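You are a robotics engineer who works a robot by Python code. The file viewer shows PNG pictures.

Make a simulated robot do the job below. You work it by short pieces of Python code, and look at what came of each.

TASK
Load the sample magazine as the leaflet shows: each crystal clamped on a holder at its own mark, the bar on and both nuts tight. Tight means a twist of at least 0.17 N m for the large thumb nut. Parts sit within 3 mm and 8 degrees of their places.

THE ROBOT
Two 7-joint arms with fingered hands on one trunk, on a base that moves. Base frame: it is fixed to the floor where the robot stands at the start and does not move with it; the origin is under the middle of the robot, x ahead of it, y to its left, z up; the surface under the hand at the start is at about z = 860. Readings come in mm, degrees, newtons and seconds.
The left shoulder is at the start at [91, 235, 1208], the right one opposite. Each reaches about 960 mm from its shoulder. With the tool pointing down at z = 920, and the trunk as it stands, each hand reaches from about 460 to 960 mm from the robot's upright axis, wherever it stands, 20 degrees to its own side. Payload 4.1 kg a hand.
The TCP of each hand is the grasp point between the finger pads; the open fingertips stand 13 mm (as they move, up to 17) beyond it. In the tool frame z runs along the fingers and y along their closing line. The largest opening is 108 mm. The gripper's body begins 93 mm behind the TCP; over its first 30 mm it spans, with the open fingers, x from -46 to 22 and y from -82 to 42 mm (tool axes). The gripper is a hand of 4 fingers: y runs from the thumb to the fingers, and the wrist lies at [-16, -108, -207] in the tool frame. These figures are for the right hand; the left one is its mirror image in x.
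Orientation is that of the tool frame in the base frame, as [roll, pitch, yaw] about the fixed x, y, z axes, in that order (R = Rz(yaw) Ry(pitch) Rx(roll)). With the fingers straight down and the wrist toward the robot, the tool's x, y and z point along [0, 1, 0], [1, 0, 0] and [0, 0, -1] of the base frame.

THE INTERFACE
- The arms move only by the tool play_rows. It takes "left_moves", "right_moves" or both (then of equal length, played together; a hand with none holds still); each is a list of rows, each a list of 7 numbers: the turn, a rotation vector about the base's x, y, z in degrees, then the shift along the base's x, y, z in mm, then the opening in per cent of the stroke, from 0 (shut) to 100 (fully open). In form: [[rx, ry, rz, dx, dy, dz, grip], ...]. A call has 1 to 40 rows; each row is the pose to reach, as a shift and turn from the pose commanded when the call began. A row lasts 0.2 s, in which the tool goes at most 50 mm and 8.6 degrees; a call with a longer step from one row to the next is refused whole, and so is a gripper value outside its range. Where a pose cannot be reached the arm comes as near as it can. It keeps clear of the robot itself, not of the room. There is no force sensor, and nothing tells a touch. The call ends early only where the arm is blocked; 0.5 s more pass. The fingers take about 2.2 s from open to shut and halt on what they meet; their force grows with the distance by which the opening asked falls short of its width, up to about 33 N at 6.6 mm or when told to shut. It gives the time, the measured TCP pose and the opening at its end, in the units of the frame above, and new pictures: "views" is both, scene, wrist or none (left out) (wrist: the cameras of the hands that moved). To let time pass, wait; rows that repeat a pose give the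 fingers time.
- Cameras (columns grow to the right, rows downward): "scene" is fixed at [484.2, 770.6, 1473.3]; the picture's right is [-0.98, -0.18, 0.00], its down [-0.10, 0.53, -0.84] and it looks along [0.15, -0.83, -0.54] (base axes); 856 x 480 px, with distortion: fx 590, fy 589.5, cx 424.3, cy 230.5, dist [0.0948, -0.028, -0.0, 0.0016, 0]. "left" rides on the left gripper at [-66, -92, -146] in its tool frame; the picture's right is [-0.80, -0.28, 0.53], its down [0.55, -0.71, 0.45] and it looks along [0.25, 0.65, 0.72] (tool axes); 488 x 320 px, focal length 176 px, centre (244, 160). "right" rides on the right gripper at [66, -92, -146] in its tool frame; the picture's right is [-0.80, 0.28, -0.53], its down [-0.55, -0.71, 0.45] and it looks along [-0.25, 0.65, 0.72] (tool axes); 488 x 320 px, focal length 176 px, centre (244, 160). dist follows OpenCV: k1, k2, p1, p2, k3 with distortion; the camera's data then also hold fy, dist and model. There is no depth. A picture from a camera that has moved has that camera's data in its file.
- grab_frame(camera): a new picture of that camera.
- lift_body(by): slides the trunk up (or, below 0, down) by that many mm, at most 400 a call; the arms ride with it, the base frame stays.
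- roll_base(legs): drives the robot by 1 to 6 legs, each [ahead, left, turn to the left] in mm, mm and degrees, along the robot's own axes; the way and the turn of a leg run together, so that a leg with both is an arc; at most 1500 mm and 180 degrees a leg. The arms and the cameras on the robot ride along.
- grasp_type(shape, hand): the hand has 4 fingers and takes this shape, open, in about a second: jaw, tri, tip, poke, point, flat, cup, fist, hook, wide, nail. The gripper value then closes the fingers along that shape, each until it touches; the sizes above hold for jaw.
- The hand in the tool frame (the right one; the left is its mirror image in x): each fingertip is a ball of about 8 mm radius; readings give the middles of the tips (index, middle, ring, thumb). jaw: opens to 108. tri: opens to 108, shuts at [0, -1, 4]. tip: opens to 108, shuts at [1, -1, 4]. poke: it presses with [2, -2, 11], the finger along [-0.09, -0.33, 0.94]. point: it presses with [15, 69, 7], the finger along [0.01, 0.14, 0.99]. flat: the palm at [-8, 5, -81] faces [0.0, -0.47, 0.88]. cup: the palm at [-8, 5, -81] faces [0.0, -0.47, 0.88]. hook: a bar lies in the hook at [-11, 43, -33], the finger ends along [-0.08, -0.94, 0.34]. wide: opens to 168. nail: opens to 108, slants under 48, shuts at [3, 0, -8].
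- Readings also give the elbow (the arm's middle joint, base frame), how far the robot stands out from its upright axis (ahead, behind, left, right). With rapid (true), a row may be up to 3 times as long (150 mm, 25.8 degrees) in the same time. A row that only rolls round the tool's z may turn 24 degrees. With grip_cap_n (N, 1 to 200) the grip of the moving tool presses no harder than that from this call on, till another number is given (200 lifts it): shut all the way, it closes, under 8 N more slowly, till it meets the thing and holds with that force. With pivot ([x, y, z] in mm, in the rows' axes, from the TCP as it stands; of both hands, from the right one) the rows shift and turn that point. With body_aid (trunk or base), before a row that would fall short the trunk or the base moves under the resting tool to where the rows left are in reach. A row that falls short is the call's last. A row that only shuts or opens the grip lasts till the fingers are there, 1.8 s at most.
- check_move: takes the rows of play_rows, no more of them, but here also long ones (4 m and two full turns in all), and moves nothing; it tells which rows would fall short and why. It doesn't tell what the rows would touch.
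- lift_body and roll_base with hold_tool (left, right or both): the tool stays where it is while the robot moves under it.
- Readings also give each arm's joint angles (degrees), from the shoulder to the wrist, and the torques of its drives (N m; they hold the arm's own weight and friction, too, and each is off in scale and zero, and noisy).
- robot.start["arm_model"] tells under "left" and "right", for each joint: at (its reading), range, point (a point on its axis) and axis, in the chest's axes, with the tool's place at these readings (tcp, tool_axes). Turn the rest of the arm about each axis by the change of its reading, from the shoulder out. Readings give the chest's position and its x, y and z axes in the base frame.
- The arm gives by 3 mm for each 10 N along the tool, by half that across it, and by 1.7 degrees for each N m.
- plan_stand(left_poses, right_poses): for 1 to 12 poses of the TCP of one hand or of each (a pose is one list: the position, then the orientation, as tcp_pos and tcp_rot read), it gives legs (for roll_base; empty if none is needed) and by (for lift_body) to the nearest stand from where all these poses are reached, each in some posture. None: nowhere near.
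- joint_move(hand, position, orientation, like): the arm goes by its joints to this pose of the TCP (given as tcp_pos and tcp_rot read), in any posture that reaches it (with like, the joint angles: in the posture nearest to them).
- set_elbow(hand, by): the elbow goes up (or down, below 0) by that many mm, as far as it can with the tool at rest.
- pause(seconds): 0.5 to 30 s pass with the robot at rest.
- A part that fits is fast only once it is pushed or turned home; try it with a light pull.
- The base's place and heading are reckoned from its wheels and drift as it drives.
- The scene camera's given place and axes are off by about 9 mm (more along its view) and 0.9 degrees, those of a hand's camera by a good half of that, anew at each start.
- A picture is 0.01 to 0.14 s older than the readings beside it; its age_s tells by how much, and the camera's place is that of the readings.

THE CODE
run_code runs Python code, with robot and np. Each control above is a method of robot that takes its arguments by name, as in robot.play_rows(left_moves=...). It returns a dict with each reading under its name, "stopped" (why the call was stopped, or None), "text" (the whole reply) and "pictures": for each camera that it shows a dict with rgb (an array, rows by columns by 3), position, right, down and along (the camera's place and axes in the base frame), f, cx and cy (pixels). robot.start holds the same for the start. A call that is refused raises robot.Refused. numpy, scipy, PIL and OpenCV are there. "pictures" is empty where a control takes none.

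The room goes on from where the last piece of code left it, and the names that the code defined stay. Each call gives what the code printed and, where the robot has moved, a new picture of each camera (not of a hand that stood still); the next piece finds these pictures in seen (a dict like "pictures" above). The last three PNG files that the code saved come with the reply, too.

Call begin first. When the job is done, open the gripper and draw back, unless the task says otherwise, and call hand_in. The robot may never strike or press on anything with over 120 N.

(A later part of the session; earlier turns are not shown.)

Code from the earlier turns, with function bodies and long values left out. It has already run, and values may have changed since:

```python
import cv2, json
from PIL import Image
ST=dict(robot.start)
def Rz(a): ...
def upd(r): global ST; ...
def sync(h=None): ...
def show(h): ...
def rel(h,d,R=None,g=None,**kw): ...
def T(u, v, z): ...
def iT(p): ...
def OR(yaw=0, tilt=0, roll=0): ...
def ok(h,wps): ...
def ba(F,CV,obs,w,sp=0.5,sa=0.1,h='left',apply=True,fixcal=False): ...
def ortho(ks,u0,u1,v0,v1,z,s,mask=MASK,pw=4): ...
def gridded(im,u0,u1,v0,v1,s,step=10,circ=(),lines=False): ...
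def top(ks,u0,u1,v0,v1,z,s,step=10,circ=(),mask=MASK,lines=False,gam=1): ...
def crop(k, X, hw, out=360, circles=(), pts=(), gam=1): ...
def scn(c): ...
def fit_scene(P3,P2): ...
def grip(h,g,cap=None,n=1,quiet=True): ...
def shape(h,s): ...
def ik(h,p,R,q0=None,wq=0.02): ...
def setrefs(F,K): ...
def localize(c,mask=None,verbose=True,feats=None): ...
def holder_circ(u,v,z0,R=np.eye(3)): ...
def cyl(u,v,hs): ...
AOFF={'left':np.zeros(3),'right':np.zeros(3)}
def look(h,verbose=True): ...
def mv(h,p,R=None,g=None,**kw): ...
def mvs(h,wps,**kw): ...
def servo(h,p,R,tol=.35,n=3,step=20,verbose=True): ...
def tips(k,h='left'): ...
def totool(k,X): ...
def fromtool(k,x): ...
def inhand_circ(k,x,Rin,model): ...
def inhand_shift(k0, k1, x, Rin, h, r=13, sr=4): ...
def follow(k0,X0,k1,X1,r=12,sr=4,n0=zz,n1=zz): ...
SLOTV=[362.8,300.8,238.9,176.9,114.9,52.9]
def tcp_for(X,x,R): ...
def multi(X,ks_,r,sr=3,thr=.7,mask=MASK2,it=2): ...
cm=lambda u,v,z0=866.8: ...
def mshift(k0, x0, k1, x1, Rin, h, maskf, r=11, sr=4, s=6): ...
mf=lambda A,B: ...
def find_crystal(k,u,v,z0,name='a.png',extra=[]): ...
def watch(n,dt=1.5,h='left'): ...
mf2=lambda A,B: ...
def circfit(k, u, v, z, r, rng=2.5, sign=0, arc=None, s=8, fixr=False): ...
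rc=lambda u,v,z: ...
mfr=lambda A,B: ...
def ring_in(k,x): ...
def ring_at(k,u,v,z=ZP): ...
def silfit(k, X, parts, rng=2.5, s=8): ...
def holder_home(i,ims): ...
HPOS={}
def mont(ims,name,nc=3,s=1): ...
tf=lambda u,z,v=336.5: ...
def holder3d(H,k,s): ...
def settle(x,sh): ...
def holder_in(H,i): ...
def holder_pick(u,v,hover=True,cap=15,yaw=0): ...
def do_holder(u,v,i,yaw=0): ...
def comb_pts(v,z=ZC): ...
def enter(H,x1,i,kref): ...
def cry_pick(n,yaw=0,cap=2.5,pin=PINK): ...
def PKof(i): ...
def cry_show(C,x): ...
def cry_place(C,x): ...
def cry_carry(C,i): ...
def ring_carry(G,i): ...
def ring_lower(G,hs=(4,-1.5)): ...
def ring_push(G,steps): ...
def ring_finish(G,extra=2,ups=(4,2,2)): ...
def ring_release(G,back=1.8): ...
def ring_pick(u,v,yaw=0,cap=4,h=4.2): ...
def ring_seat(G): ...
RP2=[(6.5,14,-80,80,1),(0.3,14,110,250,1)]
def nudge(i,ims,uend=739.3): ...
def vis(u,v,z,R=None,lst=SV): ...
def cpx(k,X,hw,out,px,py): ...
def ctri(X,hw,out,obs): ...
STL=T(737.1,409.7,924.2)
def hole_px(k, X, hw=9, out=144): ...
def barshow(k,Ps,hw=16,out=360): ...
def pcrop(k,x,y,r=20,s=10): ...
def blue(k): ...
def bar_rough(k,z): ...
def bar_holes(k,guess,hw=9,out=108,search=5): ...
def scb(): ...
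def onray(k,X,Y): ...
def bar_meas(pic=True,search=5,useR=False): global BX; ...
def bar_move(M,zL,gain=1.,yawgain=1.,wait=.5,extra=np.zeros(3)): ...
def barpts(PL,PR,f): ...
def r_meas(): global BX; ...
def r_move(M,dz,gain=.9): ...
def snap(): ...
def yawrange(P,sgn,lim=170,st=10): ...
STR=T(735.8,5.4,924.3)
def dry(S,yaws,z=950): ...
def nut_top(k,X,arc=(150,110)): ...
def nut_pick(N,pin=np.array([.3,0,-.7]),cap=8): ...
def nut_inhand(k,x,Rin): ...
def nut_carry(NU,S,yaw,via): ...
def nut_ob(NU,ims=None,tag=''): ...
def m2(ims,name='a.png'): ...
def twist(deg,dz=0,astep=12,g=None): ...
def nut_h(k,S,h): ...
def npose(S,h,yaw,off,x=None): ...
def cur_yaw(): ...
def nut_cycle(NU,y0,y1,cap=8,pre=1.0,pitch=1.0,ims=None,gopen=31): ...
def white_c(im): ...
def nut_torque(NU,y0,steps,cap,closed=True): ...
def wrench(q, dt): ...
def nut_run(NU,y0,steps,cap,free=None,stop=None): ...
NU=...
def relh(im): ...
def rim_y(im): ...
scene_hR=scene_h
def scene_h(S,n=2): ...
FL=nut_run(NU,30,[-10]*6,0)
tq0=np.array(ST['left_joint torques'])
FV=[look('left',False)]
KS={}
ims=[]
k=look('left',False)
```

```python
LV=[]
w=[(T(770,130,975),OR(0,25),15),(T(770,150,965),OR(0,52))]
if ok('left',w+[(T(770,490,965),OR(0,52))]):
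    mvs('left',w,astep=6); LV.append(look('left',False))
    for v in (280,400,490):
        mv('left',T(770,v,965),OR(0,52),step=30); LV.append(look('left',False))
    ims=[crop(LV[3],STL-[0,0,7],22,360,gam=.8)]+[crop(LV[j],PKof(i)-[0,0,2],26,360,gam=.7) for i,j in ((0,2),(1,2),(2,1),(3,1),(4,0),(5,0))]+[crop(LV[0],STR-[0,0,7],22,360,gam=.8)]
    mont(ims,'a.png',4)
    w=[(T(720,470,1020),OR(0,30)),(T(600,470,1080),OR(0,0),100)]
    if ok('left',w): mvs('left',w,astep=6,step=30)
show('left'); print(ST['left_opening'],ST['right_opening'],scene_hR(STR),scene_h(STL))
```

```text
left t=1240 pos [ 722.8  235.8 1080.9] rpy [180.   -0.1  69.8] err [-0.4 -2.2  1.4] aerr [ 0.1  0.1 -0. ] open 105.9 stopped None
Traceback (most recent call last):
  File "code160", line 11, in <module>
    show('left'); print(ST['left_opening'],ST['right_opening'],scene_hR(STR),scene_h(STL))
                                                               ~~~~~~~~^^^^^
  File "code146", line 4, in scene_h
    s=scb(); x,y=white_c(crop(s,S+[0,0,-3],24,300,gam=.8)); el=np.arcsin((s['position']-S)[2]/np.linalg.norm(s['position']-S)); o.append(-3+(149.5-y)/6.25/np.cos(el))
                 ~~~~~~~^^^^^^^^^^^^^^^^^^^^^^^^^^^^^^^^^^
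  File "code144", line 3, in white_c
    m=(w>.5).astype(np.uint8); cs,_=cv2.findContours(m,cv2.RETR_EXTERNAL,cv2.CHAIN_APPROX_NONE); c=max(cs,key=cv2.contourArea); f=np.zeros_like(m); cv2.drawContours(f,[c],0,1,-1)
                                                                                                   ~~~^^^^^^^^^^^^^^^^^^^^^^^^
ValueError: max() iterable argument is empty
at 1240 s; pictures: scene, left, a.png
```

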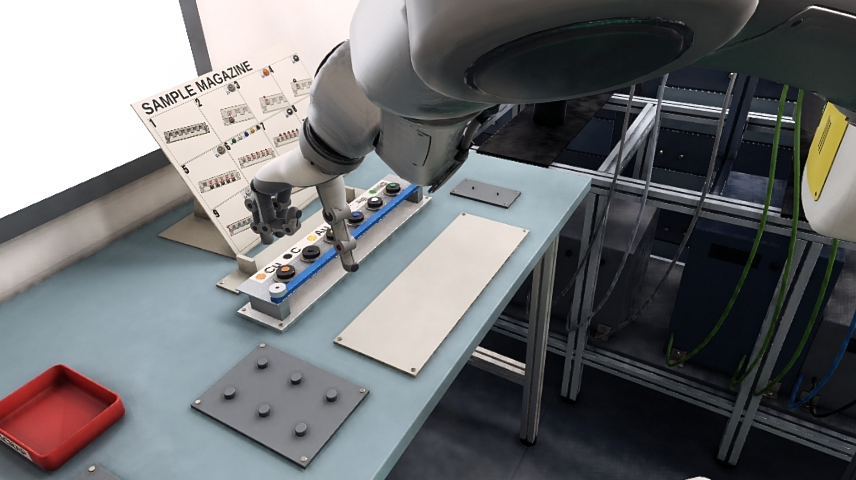

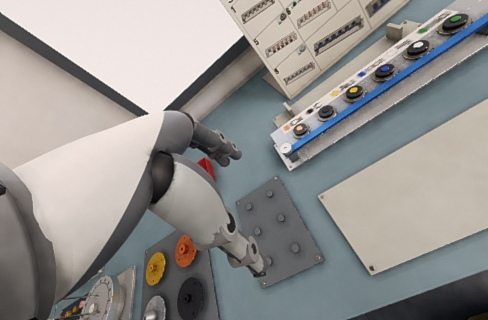

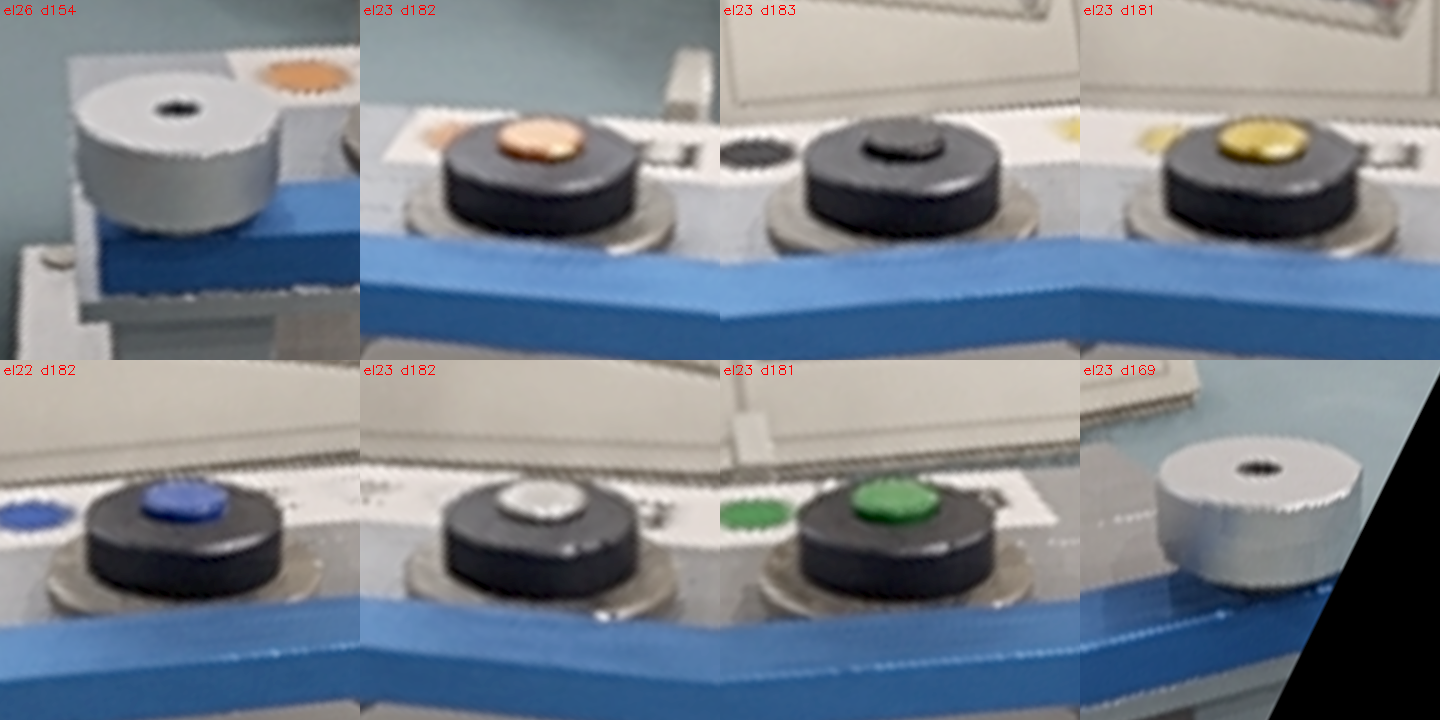

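```python
print(ST['left_elbow'])
w=[(T(590,330,1040),OR(0)),(T(520,250,1030),OR(0))]
if ok('left',w): mvs('left',w,step=30)
r=upd(robot.set_elbow(hand='left',by=-150)); sync('left'); print(r['stopped'],ST['left_elbow']); show('left'); print(ST['left_opening'],ST['right_opening'])
s=scb(); mont([crop(s,STL-[0,0,3],30,360),crop(s,STR-[0,0,3],30,360)],'a.png',2)
```

```text
[474.9, 557.4, 1447.0]
None [568.6, 434.7, 1262.3]
left t=1244 pos [ 574.4   56.2 1031.5] rpy [-180.    -0.2   69.8] err [0. 0. 0.] aerr [0. 0. 0.] open 103.9 stopped None
103.9 107.7
at 1244 s; pictures: scene, left, a.png
```

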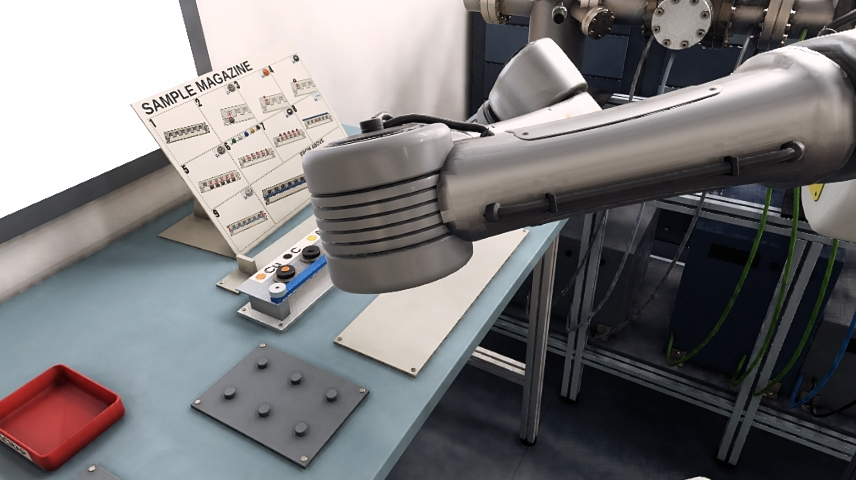

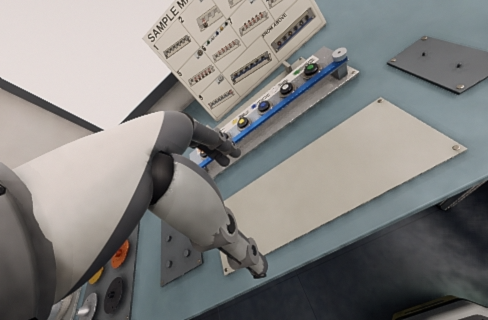

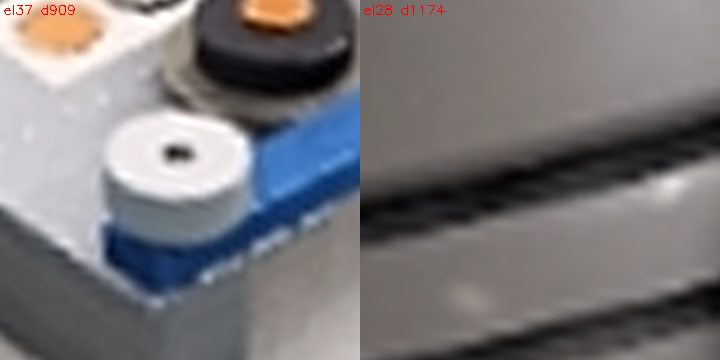

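Request:
hand_in()

```text
Handed in.
```

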